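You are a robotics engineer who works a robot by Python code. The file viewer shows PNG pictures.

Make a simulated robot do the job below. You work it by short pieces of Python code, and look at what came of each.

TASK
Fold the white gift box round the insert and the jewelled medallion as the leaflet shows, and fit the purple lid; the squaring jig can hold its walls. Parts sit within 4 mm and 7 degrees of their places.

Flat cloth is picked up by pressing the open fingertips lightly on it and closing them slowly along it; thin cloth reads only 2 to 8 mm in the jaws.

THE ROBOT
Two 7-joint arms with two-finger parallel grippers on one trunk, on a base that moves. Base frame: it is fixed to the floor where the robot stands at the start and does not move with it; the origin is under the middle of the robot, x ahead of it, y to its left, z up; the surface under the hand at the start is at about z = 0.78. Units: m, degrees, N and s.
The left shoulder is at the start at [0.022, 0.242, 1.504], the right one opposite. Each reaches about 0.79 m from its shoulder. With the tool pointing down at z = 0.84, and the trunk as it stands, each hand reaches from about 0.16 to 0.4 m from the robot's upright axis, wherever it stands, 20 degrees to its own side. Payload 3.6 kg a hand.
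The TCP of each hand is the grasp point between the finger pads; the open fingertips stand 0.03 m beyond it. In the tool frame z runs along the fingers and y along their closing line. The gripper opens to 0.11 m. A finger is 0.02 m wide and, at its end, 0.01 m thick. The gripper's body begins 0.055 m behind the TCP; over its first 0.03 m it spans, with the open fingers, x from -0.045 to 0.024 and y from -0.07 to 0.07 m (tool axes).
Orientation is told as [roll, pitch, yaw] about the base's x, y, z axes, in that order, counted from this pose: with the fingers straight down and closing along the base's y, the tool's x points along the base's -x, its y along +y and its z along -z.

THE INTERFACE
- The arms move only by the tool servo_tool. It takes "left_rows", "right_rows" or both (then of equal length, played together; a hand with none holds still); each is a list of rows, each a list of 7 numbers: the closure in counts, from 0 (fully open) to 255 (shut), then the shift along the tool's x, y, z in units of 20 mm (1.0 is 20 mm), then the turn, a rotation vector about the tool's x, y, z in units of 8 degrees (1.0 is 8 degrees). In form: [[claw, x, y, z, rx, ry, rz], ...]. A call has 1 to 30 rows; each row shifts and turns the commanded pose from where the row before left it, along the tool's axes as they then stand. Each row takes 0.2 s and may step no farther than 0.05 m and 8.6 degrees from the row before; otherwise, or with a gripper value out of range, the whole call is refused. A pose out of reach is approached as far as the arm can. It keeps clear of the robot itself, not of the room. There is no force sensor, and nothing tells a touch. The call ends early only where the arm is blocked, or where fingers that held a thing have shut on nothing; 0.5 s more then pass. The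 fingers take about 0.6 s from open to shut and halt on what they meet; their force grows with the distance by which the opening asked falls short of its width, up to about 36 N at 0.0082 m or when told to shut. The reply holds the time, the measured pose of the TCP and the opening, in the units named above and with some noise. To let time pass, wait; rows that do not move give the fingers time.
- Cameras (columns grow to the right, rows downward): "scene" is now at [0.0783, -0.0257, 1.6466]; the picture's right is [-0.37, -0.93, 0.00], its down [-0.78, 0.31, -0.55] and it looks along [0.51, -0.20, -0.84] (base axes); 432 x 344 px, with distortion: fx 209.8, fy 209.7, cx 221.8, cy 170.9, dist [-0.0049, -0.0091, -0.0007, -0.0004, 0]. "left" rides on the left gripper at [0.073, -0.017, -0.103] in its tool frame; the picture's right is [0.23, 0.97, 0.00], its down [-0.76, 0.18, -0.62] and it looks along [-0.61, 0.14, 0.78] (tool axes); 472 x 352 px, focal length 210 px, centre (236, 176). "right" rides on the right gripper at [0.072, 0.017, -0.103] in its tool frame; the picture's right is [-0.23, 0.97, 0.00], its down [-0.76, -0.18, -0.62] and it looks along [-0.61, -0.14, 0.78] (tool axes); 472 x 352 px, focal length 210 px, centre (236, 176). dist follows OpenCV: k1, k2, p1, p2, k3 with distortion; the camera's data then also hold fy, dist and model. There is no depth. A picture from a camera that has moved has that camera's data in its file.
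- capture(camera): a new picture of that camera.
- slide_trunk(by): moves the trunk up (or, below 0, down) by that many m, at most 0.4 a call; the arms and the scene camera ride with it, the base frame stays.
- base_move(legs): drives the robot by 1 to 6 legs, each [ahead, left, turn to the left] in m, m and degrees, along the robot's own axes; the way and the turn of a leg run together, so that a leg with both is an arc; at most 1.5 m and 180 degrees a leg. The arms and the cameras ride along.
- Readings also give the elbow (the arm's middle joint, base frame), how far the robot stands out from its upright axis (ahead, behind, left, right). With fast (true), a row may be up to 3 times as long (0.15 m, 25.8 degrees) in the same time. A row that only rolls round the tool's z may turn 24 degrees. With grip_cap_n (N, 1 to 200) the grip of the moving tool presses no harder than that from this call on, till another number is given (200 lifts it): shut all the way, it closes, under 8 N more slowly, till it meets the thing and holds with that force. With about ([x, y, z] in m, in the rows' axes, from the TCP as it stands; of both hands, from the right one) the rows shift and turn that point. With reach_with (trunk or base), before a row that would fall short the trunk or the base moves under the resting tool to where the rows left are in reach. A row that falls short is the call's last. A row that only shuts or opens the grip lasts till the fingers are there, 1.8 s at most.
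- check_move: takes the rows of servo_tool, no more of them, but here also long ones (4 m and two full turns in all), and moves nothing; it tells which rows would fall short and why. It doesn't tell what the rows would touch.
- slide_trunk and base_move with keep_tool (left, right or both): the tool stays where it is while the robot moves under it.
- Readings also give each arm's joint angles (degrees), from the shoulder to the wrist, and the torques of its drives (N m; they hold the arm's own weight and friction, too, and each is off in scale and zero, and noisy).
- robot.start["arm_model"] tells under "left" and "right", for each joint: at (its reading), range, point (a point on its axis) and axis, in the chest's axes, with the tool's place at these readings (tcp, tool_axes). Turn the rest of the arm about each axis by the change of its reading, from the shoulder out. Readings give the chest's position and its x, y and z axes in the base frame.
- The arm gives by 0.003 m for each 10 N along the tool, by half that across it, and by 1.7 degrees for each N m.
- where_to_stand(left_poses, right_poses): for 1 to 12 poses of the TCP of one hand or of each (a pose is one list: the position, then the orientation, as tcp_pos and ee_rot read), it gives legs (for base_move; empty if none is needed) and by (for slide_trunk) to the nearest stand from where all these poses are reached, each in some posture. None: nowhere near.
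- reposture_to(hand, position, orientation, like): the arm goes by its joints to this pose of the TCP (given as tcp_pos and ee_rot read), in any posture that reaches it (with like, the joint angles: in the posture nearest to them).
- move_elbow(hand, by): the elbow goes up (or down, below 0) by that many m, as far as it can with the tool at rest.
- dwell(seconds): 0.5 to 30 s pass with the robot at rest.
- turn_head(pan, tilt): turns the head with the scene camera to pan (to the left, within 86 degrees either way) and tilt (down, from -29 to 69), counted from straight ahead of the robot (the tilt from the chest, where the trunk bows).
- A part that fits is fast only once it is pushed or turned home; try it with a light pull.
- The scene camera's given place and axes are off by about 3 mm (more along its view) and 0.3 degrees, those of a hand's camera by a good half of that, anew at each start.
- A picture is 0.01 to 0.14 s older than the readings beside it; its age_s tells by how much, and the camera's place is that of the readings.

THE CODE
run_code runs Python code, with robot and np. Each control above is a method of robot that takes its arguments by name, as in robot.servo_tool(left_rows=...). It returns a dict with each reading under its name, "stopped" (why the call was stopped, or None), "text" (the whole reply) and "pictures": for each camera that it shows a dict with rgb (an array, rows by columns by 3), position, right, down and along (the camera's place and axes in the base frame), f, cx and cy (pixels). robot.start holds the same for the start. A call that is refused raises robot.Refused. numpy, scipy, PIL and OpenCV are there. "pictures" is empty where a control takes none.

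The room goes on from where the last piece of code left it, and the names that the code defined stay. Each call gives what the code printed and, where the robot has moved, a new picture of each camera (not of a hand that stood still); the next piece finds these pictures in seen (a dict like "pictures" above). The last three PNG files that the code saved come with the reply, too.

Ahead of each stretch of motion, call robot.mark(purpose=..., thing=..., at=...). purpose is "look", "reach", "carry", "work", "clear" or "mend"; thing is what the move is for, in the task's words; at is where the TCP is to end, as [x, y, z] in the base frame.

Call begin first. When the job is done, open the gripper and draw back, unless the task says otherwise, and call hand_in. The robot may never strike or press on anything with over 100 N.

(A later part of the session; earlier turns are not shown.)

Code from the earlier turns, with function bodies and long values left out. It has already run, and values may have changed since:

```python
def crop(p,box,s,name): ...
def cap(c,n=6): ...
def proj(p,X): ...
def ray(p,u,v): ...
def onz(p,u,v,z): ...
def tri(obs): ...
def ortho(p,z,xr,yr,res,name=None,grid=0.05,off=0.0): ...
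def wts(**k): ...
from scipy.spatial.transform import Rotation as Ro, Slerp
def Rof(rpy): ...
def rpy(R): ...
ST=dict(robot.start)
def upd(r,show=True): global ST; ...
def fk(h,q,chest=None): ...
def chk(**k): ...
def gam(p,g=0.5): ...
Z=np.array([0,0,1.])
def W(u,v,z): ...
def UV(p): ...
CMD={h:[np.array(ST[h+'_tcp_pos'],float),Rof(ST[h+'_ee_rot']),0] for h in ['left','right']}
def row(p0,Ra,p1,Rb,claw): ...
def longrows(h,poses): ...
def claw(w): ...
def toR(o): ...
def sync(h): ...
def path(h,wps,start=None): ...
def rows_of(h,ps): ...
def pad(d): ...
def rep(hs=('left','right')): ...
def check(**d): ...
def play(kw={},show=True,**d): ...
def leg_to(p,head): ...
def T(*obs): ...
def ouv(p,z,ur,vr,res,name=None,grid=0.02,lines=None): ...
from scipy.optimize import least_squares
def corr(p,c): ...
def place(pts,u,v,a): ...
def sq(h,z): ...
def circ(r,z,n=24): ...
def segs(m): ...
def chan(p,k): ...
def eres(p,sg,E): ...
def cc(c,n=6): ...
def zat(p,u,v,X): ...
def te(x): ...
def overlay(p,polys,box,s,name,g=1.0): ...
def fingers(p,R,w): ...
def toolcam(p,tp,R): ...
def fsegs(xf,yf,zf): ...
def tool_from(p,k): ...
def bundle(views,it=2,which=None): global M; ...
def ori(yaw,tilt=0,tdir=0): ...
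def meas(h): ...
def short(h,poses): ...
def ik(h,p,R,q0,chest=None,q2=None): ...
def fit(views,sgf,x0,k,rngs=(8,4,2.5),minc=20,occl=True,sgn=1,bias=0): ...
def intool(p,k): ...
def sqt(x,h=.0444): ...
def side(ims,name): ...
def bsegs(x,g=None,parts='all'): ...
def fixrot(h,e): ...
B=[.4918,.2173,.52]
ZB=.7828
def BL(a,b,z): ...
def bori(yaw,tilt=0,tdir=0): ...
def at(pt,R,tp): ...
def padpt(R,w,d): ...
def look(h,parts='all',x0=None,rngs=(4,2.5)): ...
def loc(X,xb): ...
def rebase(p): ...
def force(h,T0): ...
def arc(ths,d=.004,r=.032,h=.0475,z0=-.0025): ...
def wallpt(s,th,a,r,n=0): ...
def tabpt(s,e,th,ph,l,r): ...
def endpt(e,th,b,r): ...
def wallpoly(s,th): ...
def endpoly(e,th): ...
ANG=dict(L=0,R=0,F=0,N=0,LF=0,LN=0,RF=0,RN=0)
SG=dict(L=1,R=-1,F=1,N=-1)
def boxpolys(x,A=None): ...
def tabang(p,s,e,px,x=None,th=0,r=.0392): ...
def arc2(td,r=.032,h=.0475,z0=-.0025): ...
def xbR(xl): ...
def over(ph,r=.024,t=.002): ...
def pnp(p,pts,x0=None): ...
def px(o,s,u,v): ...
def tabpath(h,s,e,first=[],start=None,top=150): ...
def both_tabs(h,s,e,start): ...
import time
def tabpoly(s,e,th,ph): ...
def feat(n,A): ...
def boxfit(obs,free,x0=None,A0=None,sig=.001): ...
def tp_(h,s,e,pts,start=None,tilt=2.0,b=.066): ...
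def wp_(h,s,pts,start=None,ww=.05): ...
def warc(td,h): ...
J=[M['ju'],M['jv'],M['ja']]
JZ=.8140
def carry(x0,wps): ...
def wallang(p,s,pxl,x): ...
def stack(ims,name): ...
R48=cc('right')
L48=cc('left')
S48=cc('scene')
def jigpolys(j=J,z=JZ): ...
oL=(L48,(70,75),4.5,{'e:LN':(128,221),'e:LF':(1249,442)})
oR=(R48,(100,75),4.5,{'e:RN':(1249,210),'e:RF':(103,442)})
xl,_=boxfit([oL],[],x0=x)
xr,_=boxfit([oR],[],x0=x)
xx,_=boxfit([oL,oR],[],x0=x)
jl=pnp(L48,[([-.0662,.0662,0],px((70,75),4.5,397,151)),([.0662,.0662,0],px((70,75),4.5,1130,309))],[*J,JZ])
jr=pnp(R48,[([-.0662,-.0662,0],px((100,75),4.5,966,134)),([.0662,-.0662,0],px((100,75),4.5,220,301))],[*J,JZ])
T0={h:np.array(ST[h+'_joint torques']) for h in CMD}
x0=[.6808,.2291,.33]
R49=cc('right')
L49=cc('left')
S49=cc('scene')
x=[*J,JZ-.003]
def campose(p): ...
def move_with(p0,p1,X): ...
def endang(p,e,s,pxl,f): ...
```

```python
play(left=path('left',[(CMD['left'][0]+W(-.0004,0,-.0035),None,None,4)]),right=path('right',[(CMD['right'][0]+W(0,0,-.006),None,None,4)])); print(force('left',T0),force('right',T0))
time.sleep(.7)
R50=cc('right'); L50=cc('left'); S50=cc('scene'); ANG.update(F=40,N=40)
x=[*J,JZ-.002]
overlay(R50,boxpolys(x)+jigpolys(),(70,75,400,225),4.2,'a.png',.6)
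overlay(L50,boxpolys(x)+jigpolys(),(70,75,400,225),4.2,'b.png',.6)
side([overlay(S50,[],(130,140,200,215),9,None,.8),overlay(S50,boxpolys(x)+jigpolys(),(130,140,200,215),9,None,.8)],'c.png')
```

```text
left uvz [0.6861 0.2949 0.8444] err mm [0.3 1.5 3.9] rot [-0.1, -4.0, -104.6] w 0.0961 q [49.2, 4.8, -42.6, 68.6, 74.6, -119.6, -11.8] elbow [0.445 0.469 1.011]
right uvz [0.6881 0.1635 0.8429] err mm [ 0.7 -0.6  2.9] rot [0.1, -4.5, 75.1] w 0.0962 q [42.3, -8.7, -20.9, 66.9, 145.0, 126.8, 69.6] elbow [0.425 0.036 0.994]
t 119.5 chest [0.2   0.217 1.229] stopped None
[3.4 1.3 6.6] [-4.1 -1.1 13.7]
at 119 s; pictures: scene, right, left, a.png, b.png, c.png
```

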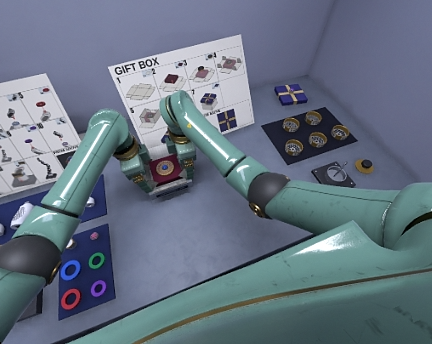

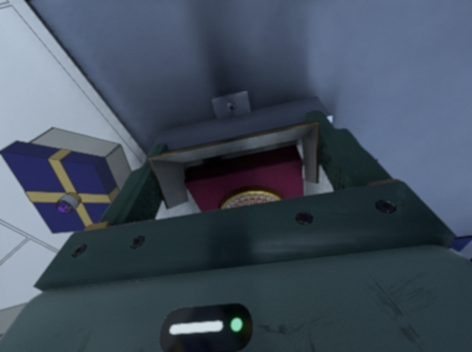

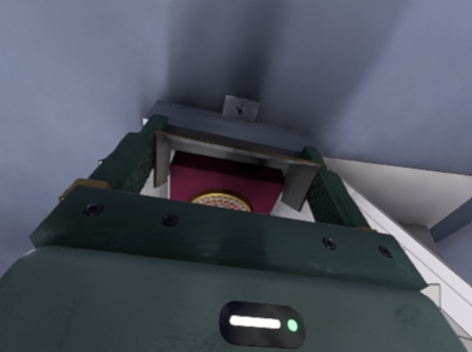

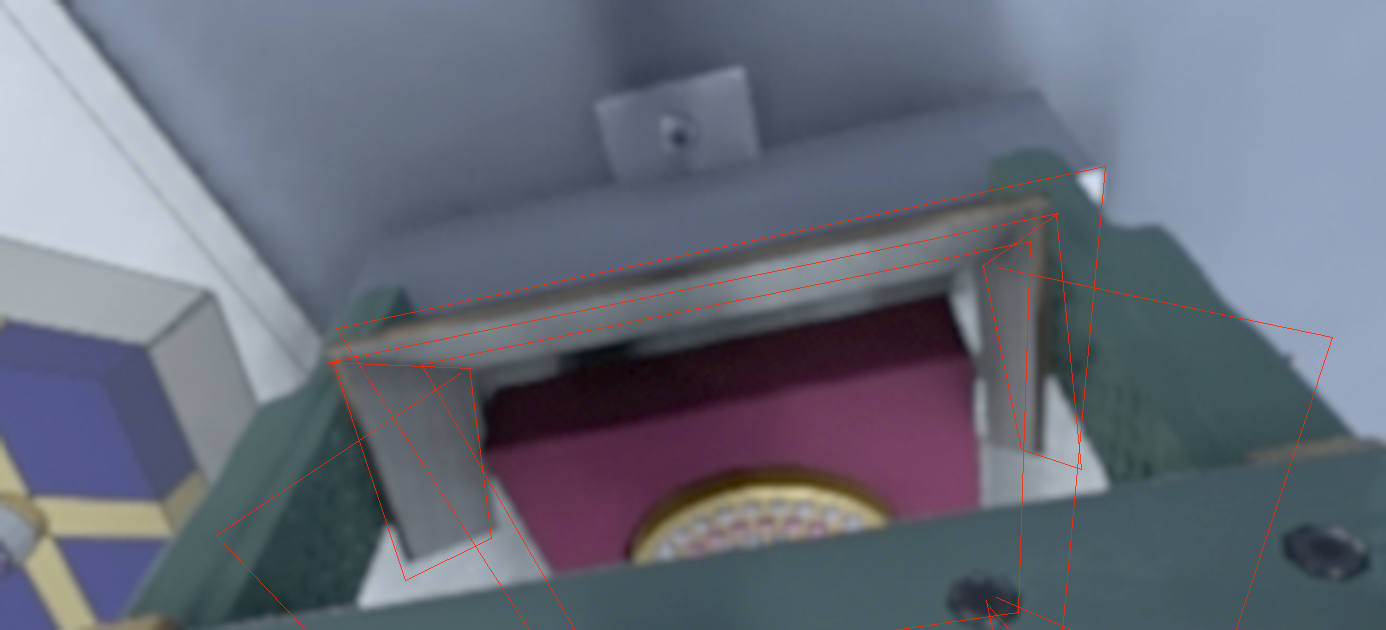

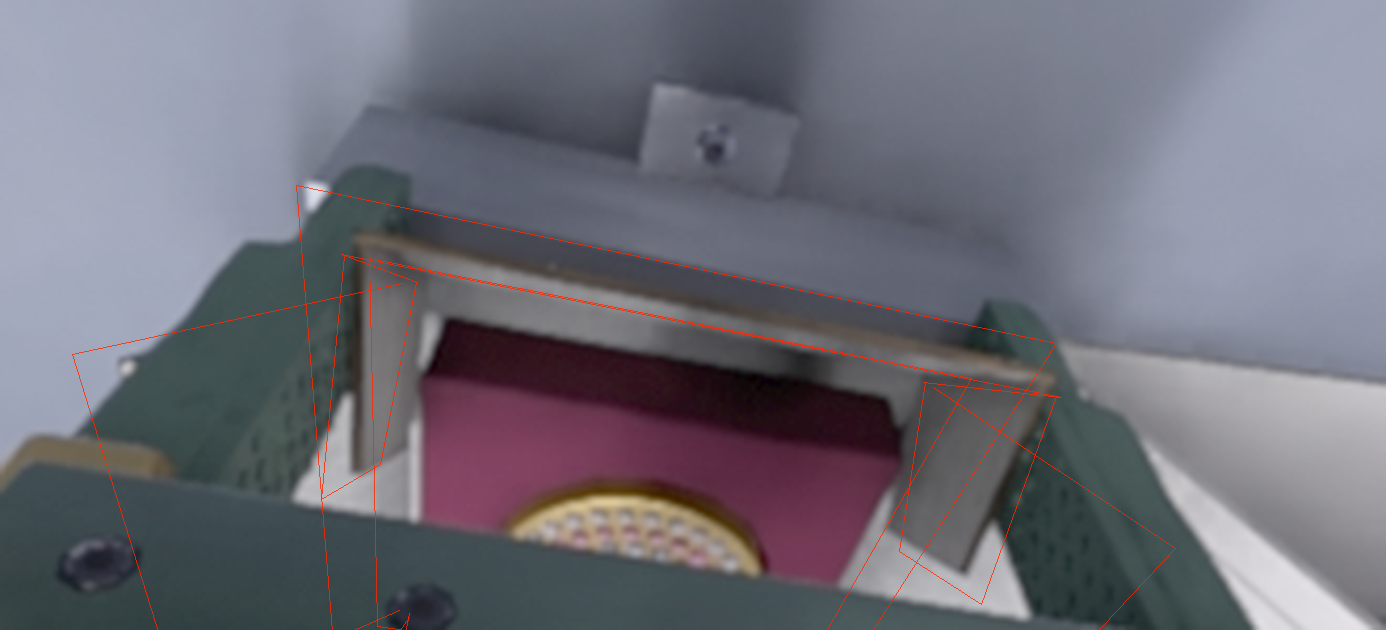

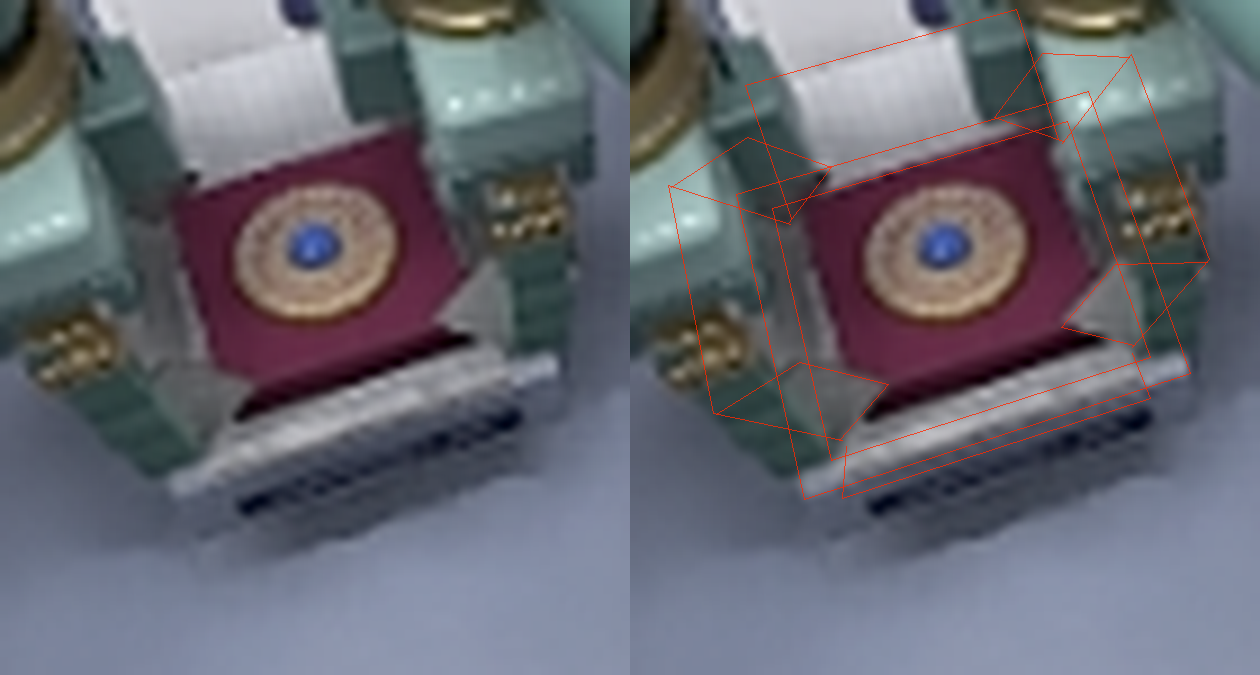

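```python
B[:]=[.6860,.2288,.38]
robot.mark(purpose='clear',thing='white gift box',at=list(W(.686,.15,.905)))
cl,cr=CMD['left'][0],CMD['right'][0]
pl=path('left',[(cl+.003*Z,None,None,1),(None,None,.11,1),(cl+W(0,.008,.02),None,None,2),(cl+W(0,.03,.065),None,None,2)])
pr=path('right',[(cr+.003*Z,None,None,1),(None,None,.11,1),(cr+W(0,-.005,.02),None,None,2),(cr+W(0,-.005,.068),None,None,2)])
pl2=path('left',[(W(.66,.40,.92),ori(-85),None,3),(W(.58,.46,.90),ori(-70),None,4)],start=pl[-1])
pr2=path('right',[(W(.686,.185,.915),bori(90,2,-90),.08,2),(W(.686,.2278,.905),bori(90),.063,3),(W(.686,.2278,.878),bori(90),.063,2)],start=pr[-1])
ok=check(left=pl+pl2,right=pr+pr2); print(ok)
play(left=pl,right=pr); time.sleep(.7)
R51=cc('right'); L51=cc('left'); S51=cc('scene'); ANG.update(F=30,N=30,LF=78,LN=80,RF=84,RN=83)
x=[*B,JZ-.002]
overlay(R51,boxpolys(x)+jigpolys(),(110,55,400,215),4.6,'a.png',.7)
overlay(L51,boxpolys(x)+jigpolys(),(90,75,380,225),4.6,'b.png',.7)
```

```text
True
left uvz [0.6874 0.3227 0.9061] err mm [ 1.6 -0.6  0.6] rot [0.0, -4.0, -104.6] w 0.11 q [50.9, 8.9, -38.6, 79.0, 88.6, -136.7, 0.1] elbow [0.454 0.49  1.021]
right uvz [0.6873 0.1587 0.9064] err mm [-0.  -0.5 -1.6] rot [0.0, -4.6, 75.1] w 0.1101 q [47.3, -3.1, -28.0, 75.6, 144.8, 143.4, 65.8] elbow [0.445 0.006 1.013]
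t 121.3 chest [0.202 0.216 1.229] stopped None
at 121 s; pictures: scene, right, left, a.png, b.png
```

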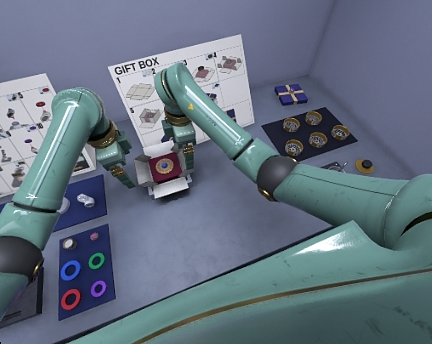

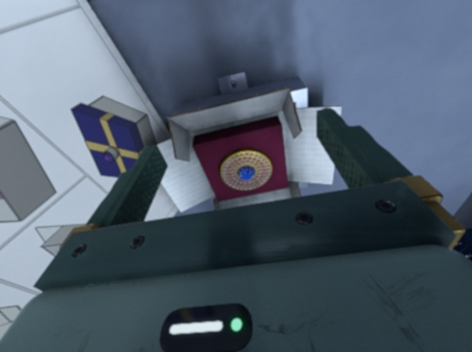

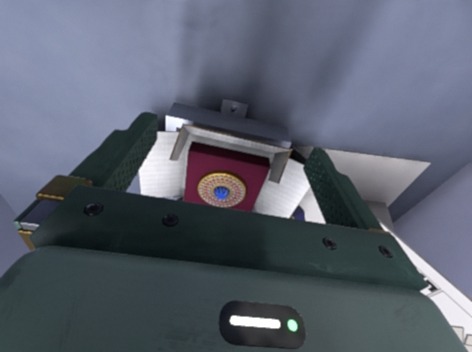

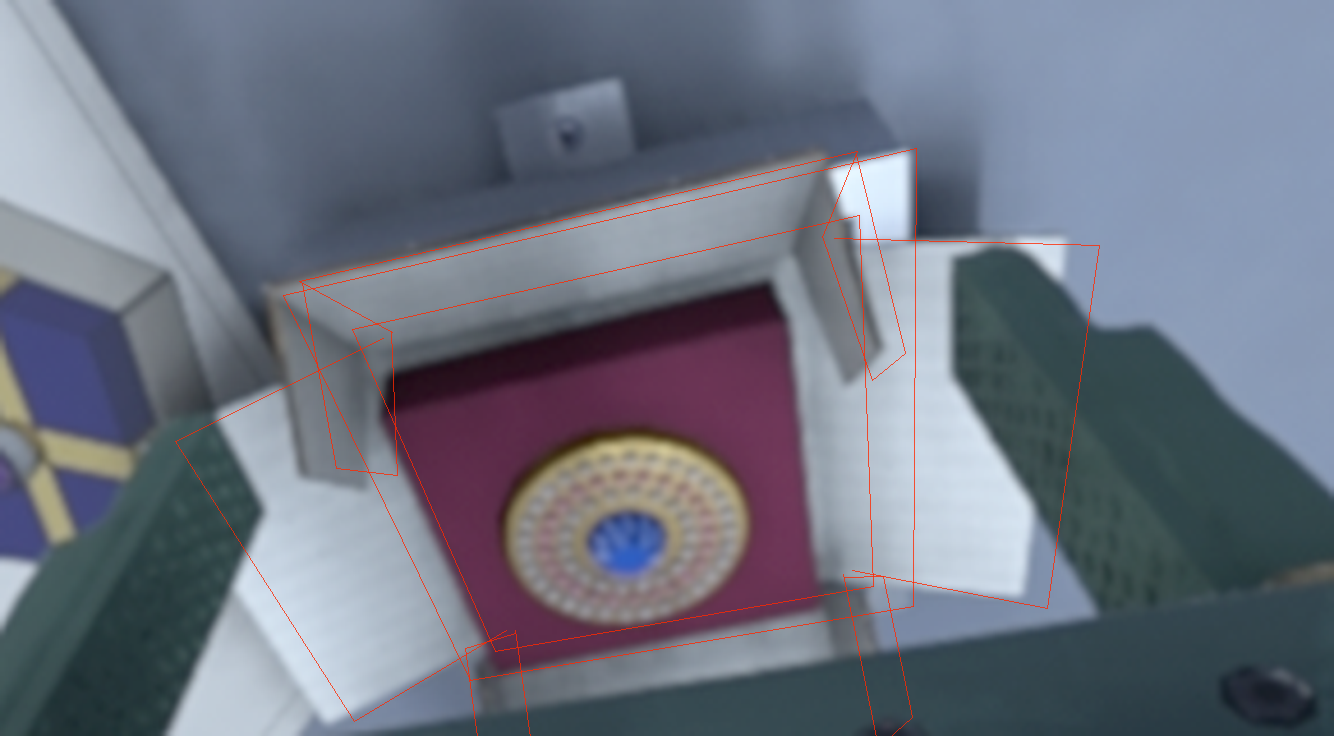

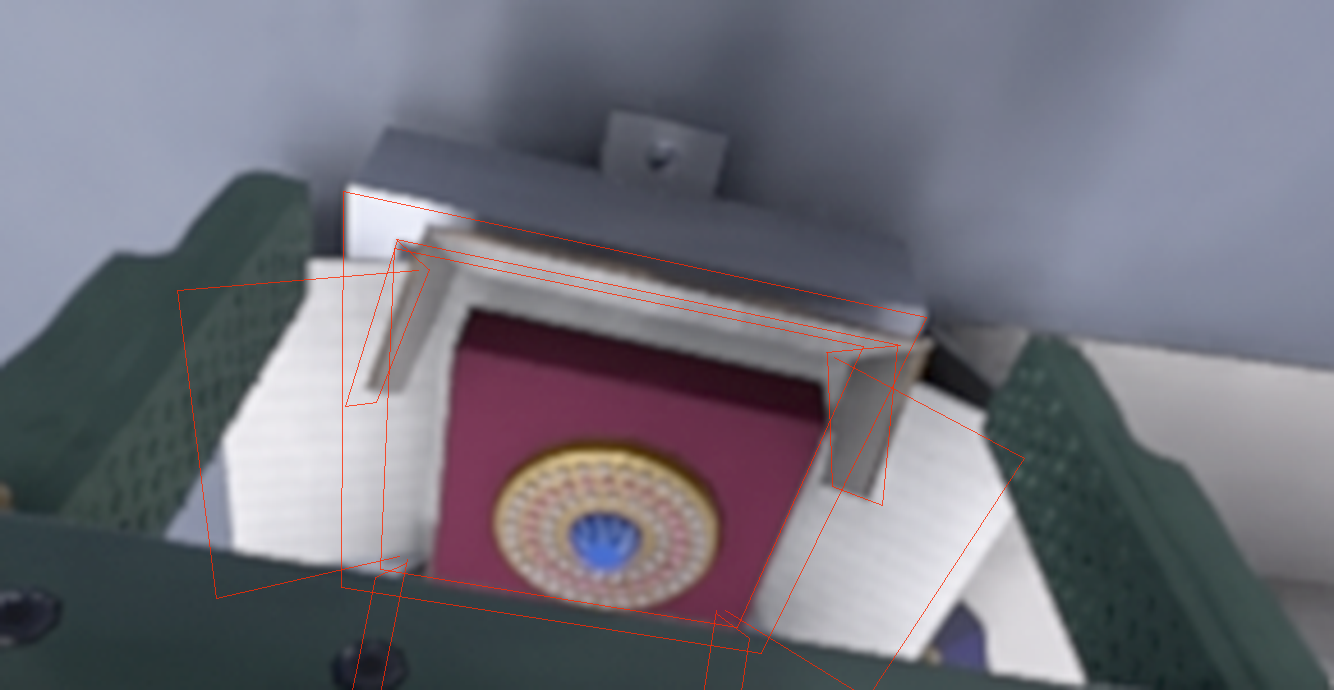

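```python
def place6(pts,x):
    R=Ro.from_euler('xy',x[4:6],degrees=True).as_matrix(); return place(np.asarray(pts)@R.T+[0,0,x[3]],*x[:3])
def fit6(obs,free,x0,ins=True):
    n=len(free)
    def f(x,det=False):
        A=dict(ANG,**dict(zip(free,x[6:6+n]))); io=x[6+n:9+n]; d=x[9+n:].reshape(-1,3); r=[]
        for (p,o,s,pts),dd in zip(obs,d):
            for k,uv in pts.items():
                if k[0]=='j': X=place([SG[k[3]]*.0662,SG[k[2]]*.0662,JZ],*B)
                else:
                    q=feat(k,A)
                    if k[0]=='i': q=Ro.from_euler('z',io[2],degrees=True).apply(q)+[io[0],io[1],0]
                    X=place6(q,x)
                r.append(proj(p,X+dd*.001)-px(o,s,*uv))
        return (np.array(r),A,io) if det else np.r_[np.concatenate(r)/.6,d.ravel(),io*[50,50,.1]]
    s=least_squares(f,np.r_[x0,[ANG[k] for k in free],0,0,0,np.zeros(3*len(obs))],x_scale='jac'); r,A,io=f(s.x,True)
    print('box',s.x[:6],'rel jig',loc(W(*s.x[[0,1,3]]),[*B,JZ]),{k:round(float(A[k]),1) for k in free},'insert off',io,'\nres',np.linalg.norm(r,axis=1).round(1)); return s.x[:6],A
oR=(R51,(110,55),4.6,{'w:RF':(267,291),'w:RN':(824,153),'e:RN':(1066,238),'e:LN':(1025,596),'e:LF':(330,725),'to:RF':(303,474),'ti:RF':(366,489),'to:RN':(880,352),'ti:RN':(848,384),'it:RF':(380,417),'it:RN':(788,322),'it:LN':(820,605),'it:LF':(497,668),'j:RN':(913,149)})
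oL=(L51,(90,75),4.6,{'w:LN':(428,229),'w:LF':(930,345),'e:RN':(233,548),'to:LN':(369,386),'ti:LN':(400,392),'ti:LF':(823,483),'to:LF':(866,497),'it:LN':(456,349),'it:LF':(828,425),'j:LN':(347,184),'j:LF':(928,307)})
x6,A=fit6([oR,oL],list(ANG),[*B,JZ,0,0])
S51=cc('scene'); overlay(S51,jigpolys(),(130,140,200,215),11,'a.png',.8)
```

```text
box [ 0.6917  0.2302 -0.0201  0.8135  0.2953 -1.5791] rel jig [ 0.0057  0.0014 -0.0005] {'L': 51.2, 'R': 45.3, 'F': 22.7, 'N': 18.1, 'LF': 93.8, 'LN': 78.4, 'RF': 82.4, 'RN': 81.5} insert off [ 0.0006 -0.0025  0.9923] 
res [1.5 0.4 0.2 1.5 0.5 0.4 0.8 0.2 1.7 1.5 1.8 1.  1.  0.6 0.8 0.3 1.8 1.1 0.4 0.4 0.6 1.5 1.4 0.4 1.2]
at 121 s; pictures: a.png
```

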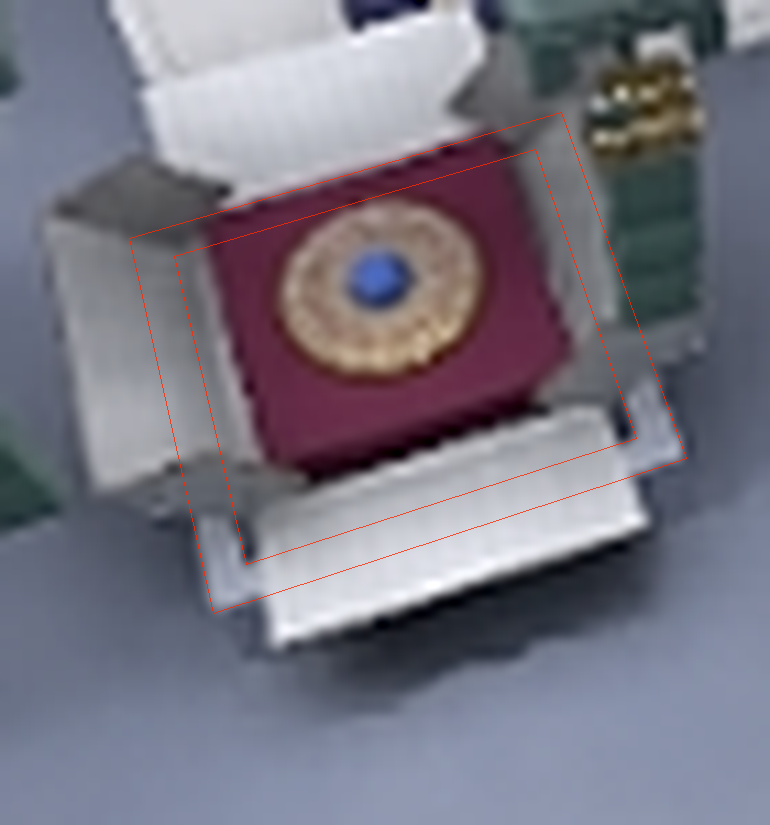

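```python
IC=place6([.0006,-.0025,.0175],x6); ic=UV(IC); print(ic)
pr2=path('right',[(W(.688,.185,.915),bori(90,2,-90),.08,2),(W(ic[0],ic[1]-.002,.905),bori(90,-.4,-90),.064,3),(W(ic[0],ic[1],.874),None,.064,3)])
robot.mark(purpose='reach',thing='insert, to press the box into the squaring jig',at=list(W(ic[0],ic[1],.861)))
play(left=pl2,right=pr2); T0={h:np.array(ST[h+'_joint torques']) for h in CMD}
R52=cc('right'); t,R=meas('right')
xm=fit([R52],lambda x:place(circ(.0274,x[2]),x[0],x[1],0),[ic[0],ic[1],ic[2]+.007],'b',rngs=(3,2),bias=.4); print(UV(t+R@[0,0,.03])-xm)
overlay(R52,jigpolys()+list(place(circ(.0274,xm[2]),xm[0],xm[1],0)),(60,0,420,225),3.8,'a.png',.7)
```

```text
[0.6919 0.2276 0.831 ]
left uvz [0.5801 0.4619 0.9001] err mm [0.1 1.9 0.1] rot [0.0, 0.1, -85.2] w 0.11 q [38.9, 41.0, -41.5, 111.9, 102.7, -134.1, 26.5] elbow [0.366 0.652 1.03 ]
right uvz [0.6919 0.2261 0.8739] err mm [ 0.1 -1.5 -0.1] rot [0.0, -0.2, 75.0] w 0.0637 q [49.6, -16.9, -24.9, 57.2, 139.8, 128.5, 75.0] elbow [0.441 0.079 1.03 ]
t 123.9 chest [0.202 0.217 1.229] stopped None
fit [0.6915 0.2274 0.8386] n 51 rms 0.2
[ 0.0009 -0.0001  0.0065]
at 124 s; pictures: scene, right, left, a.png
```

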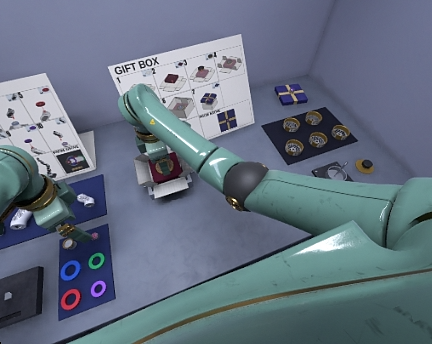

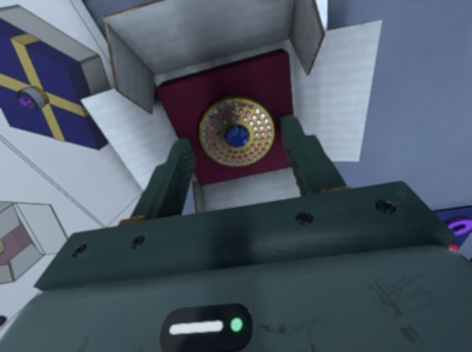

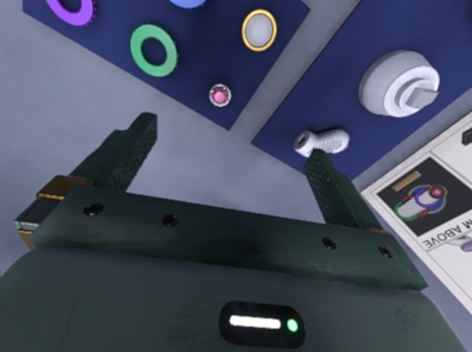

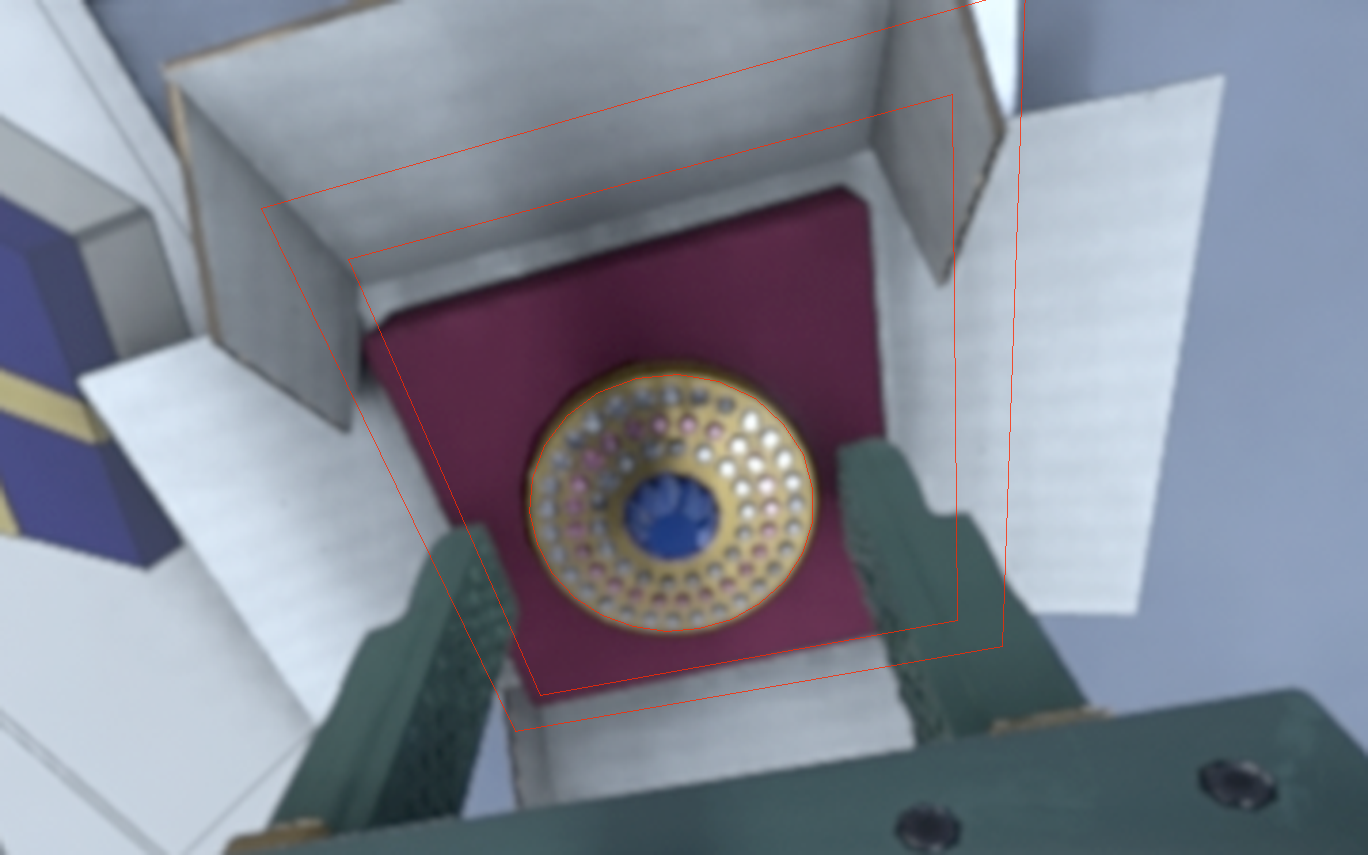

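```python
robot.mark(purpose='work',thing='white gift box: press it into the squaring jig',at=list(W(.686,.2283,.830)))
play(right=path('right',[(W(.6914,.2276,.863),None,None,2),(W(.6914,.2276,.8595),None,None,1),(W(.6846,.2276,.8590),None,None,3)])); print(force('right',T0))
time.sleep(.4)
R53=cc('right'); S53=cc('scene')
overlay(R53,jigpolys()+boxpolys([*B,JZ-.001],dict(A,F=25,N=25)),(60,0,420,225),3.8,'a.png',.7)
overlay(S53,jigpolys()+boxpolys([*B,JZ-.001],dict(A,F=25,N=25)),(130,140,200,215),11,'b.png',.8)
```

```text
right uvz [0.6857 0.2259 0.8594] err mm [ 1.1 -1.7  0.4] rot [-0.2, -0.2, 75.1] w 0.0637 q [47.8, -16.3, -26.0, 57.4, 141.8, 125.5, 77.2] elbow [0.441 0.079 1.022]
t 125.6 chest [0.201 0.216 1.229] stopped None
[-0.7 -1.8  5.3]
at 126 s; pictures: scene, right, a.png, b.png
```

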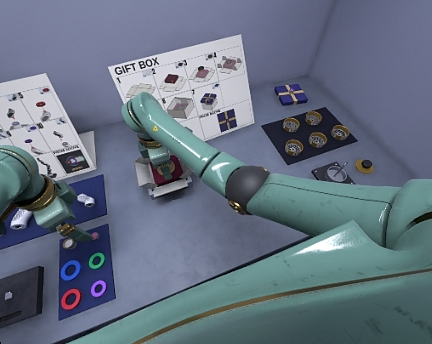

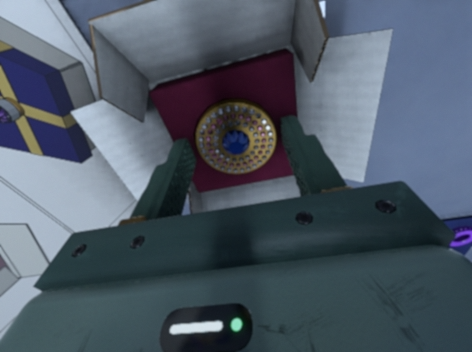

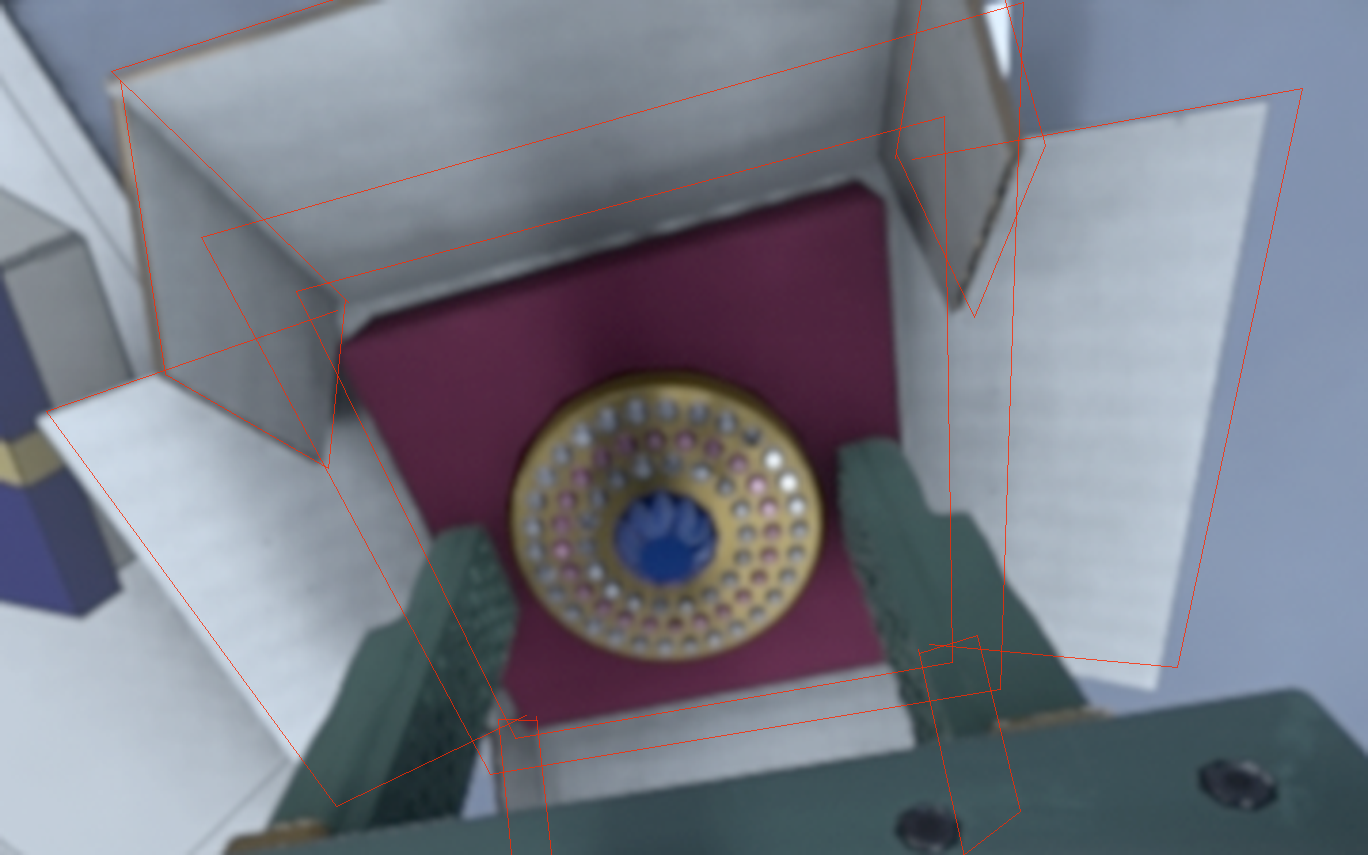

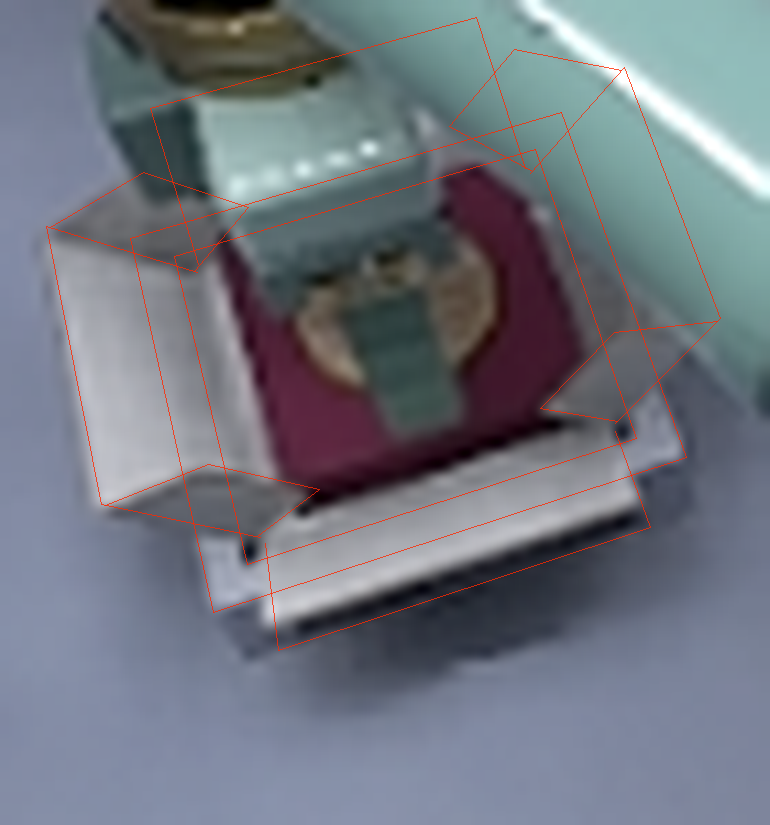

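```python
play(right=path('right',[(W(.6848,.2283,.846),None,None,7)])); print(force('right',T0))
time.sleep(.4)
R54=cc('right'); S54=cc('scene')
overlay(R54,[],(60,0,420,225),3.8,'a.png',.7)
overlay(S54,[],(130,140,200,215),11,'b.png',.7)
```

```text
right uvz [0.6862 0.2277 0.8491] err mm [ 1.4 -0.6  3.1] rot [-0.1, -0.1, 75.1] w 0.0638 q [47.5, -17.3, -24.6, 55.0, 141.9, 122.4, 78.2] elbow [0.434 0.081 1.021]
t 131.8 chest [0.201 0.216 1.23 ] stopped None
[-0.9 -2.7 11. ]
at 132 s; pictures: scene, right, a.png, b.png
```

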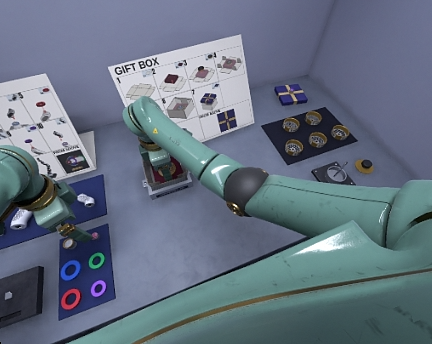

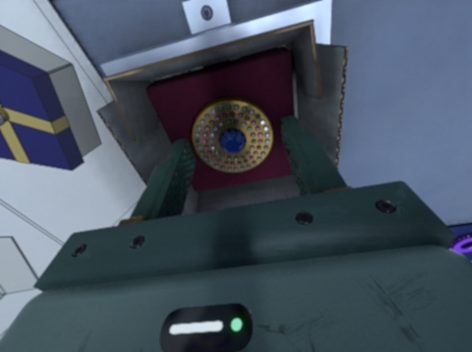

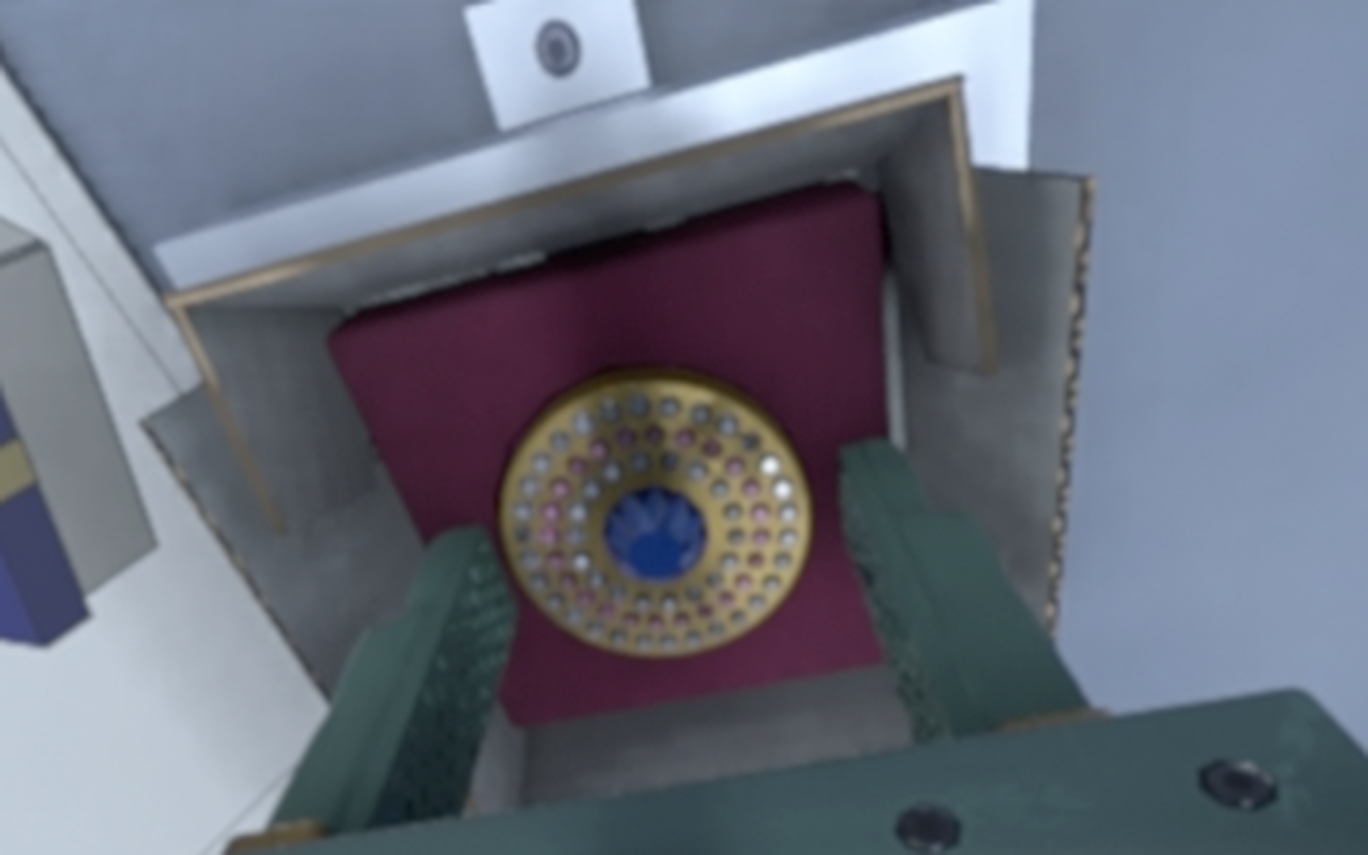

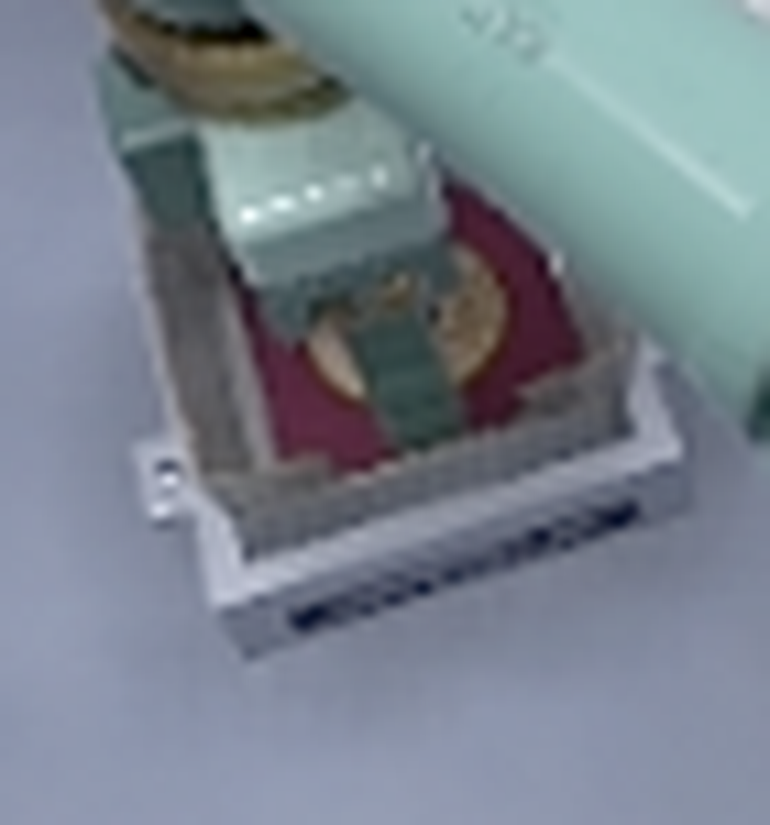

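```python
play(right=path('right',[(W(.6855,.2290,.8255),None,None,7)])); print(force('right',T0))
R55=cc('right',4); S55=cc('scene',4)
ANG.update(L=84,R=84,F=84,N=84,LF=90,LN=85,RF=85,RN=85)
overlay(R55,jigpolys()+list(place(sq(.0442,ZB+.0175),*B)),(60,0,420,225),3.8,'a.png',.7)
overlay(S55,[],(130,140,200,215),11,'b.png',.7)
```

```text
right uvz [0.6851 0.2277 0.8314] err mm [-0.4 -1.3  5.9] rot [0.0, -0.1, 75.0] w 0.0637 q [47.0, -18.4, -22.3, 51.4, 142.2, 117.2, 79.8] elbow [0.431 0.085 1.025]
t 133.7 chest [0.201 0.216 1.23 ] stopped None
[-0.8 -3.2 13.8]
at 134 s; pictures: scene, right, a.png, b.png
```

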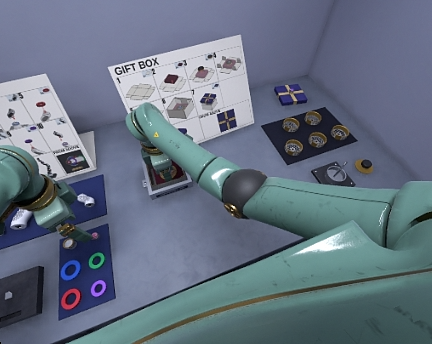

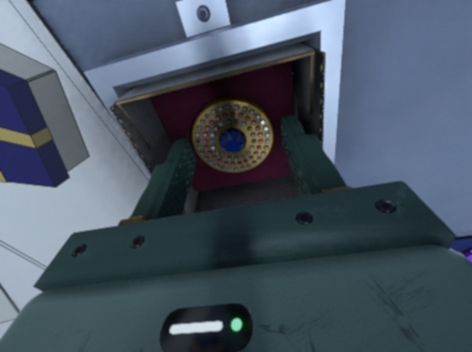

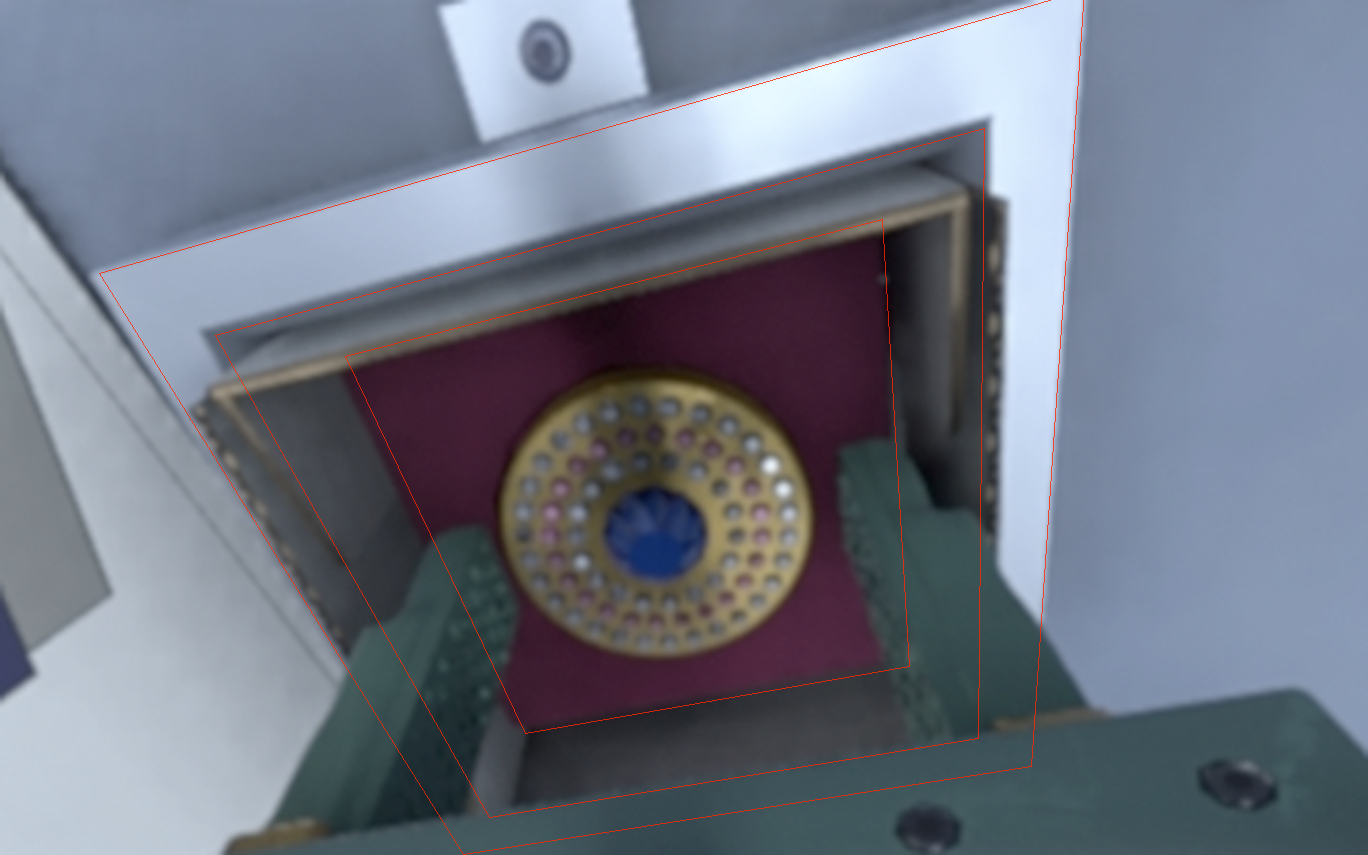

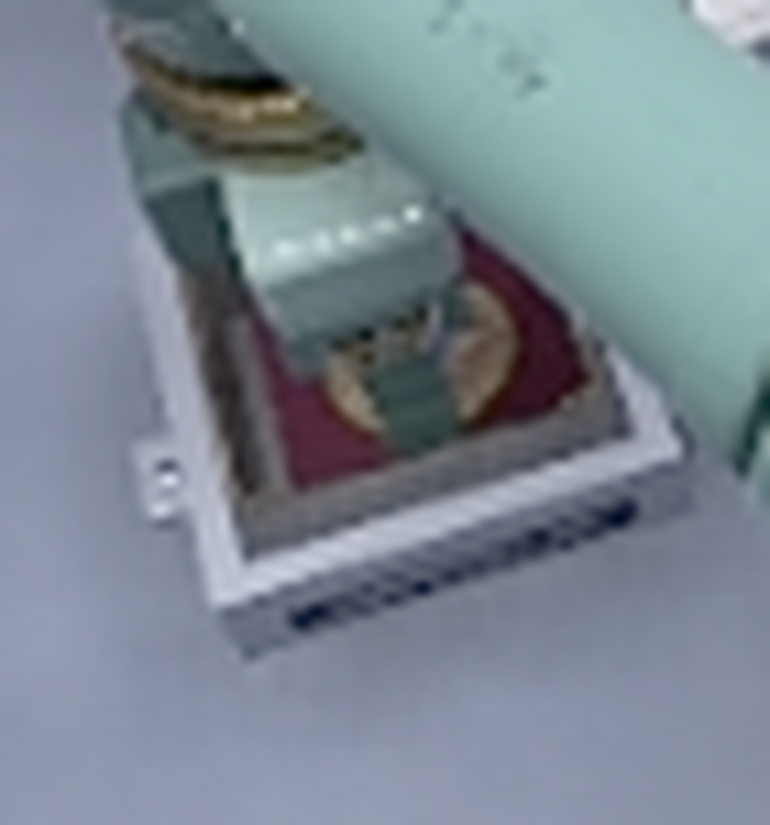

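```python
robot.mark(purpose='clear',thing='white gift box',at=list(W(.684,.22,.895)))
play(right=path('right',[(W(.6858,.2290,.836),None,None,2),(W(.6858,.2290,.875),None,None,2),(W(.684,.222,.895),None,None,1)]))
time.sleep(.5)
R56=cc('right'); 
ANG.update(L=88,R=88,F=88,N=88,LF=90,LN=88,RF=88,RN=88)
overlay(R56,[],(120,10,350,190),6,'a.png',.65)
```

```text
right uvz [0.685  0.2211 0.8919] err mm [ 1.  -0.9 -3.1] rot [0.0, -0.2, 75.1] w 0.0641 q [49.6, -13.6, -29.4, 63.3, 140.5, 135.8, 73.2] elbow [0.445 0.066 1.024]
t 135.1 chest [0.202 0.217 1.23 ] stopped None
at 135 s; pictures: scene, right, a.png
```

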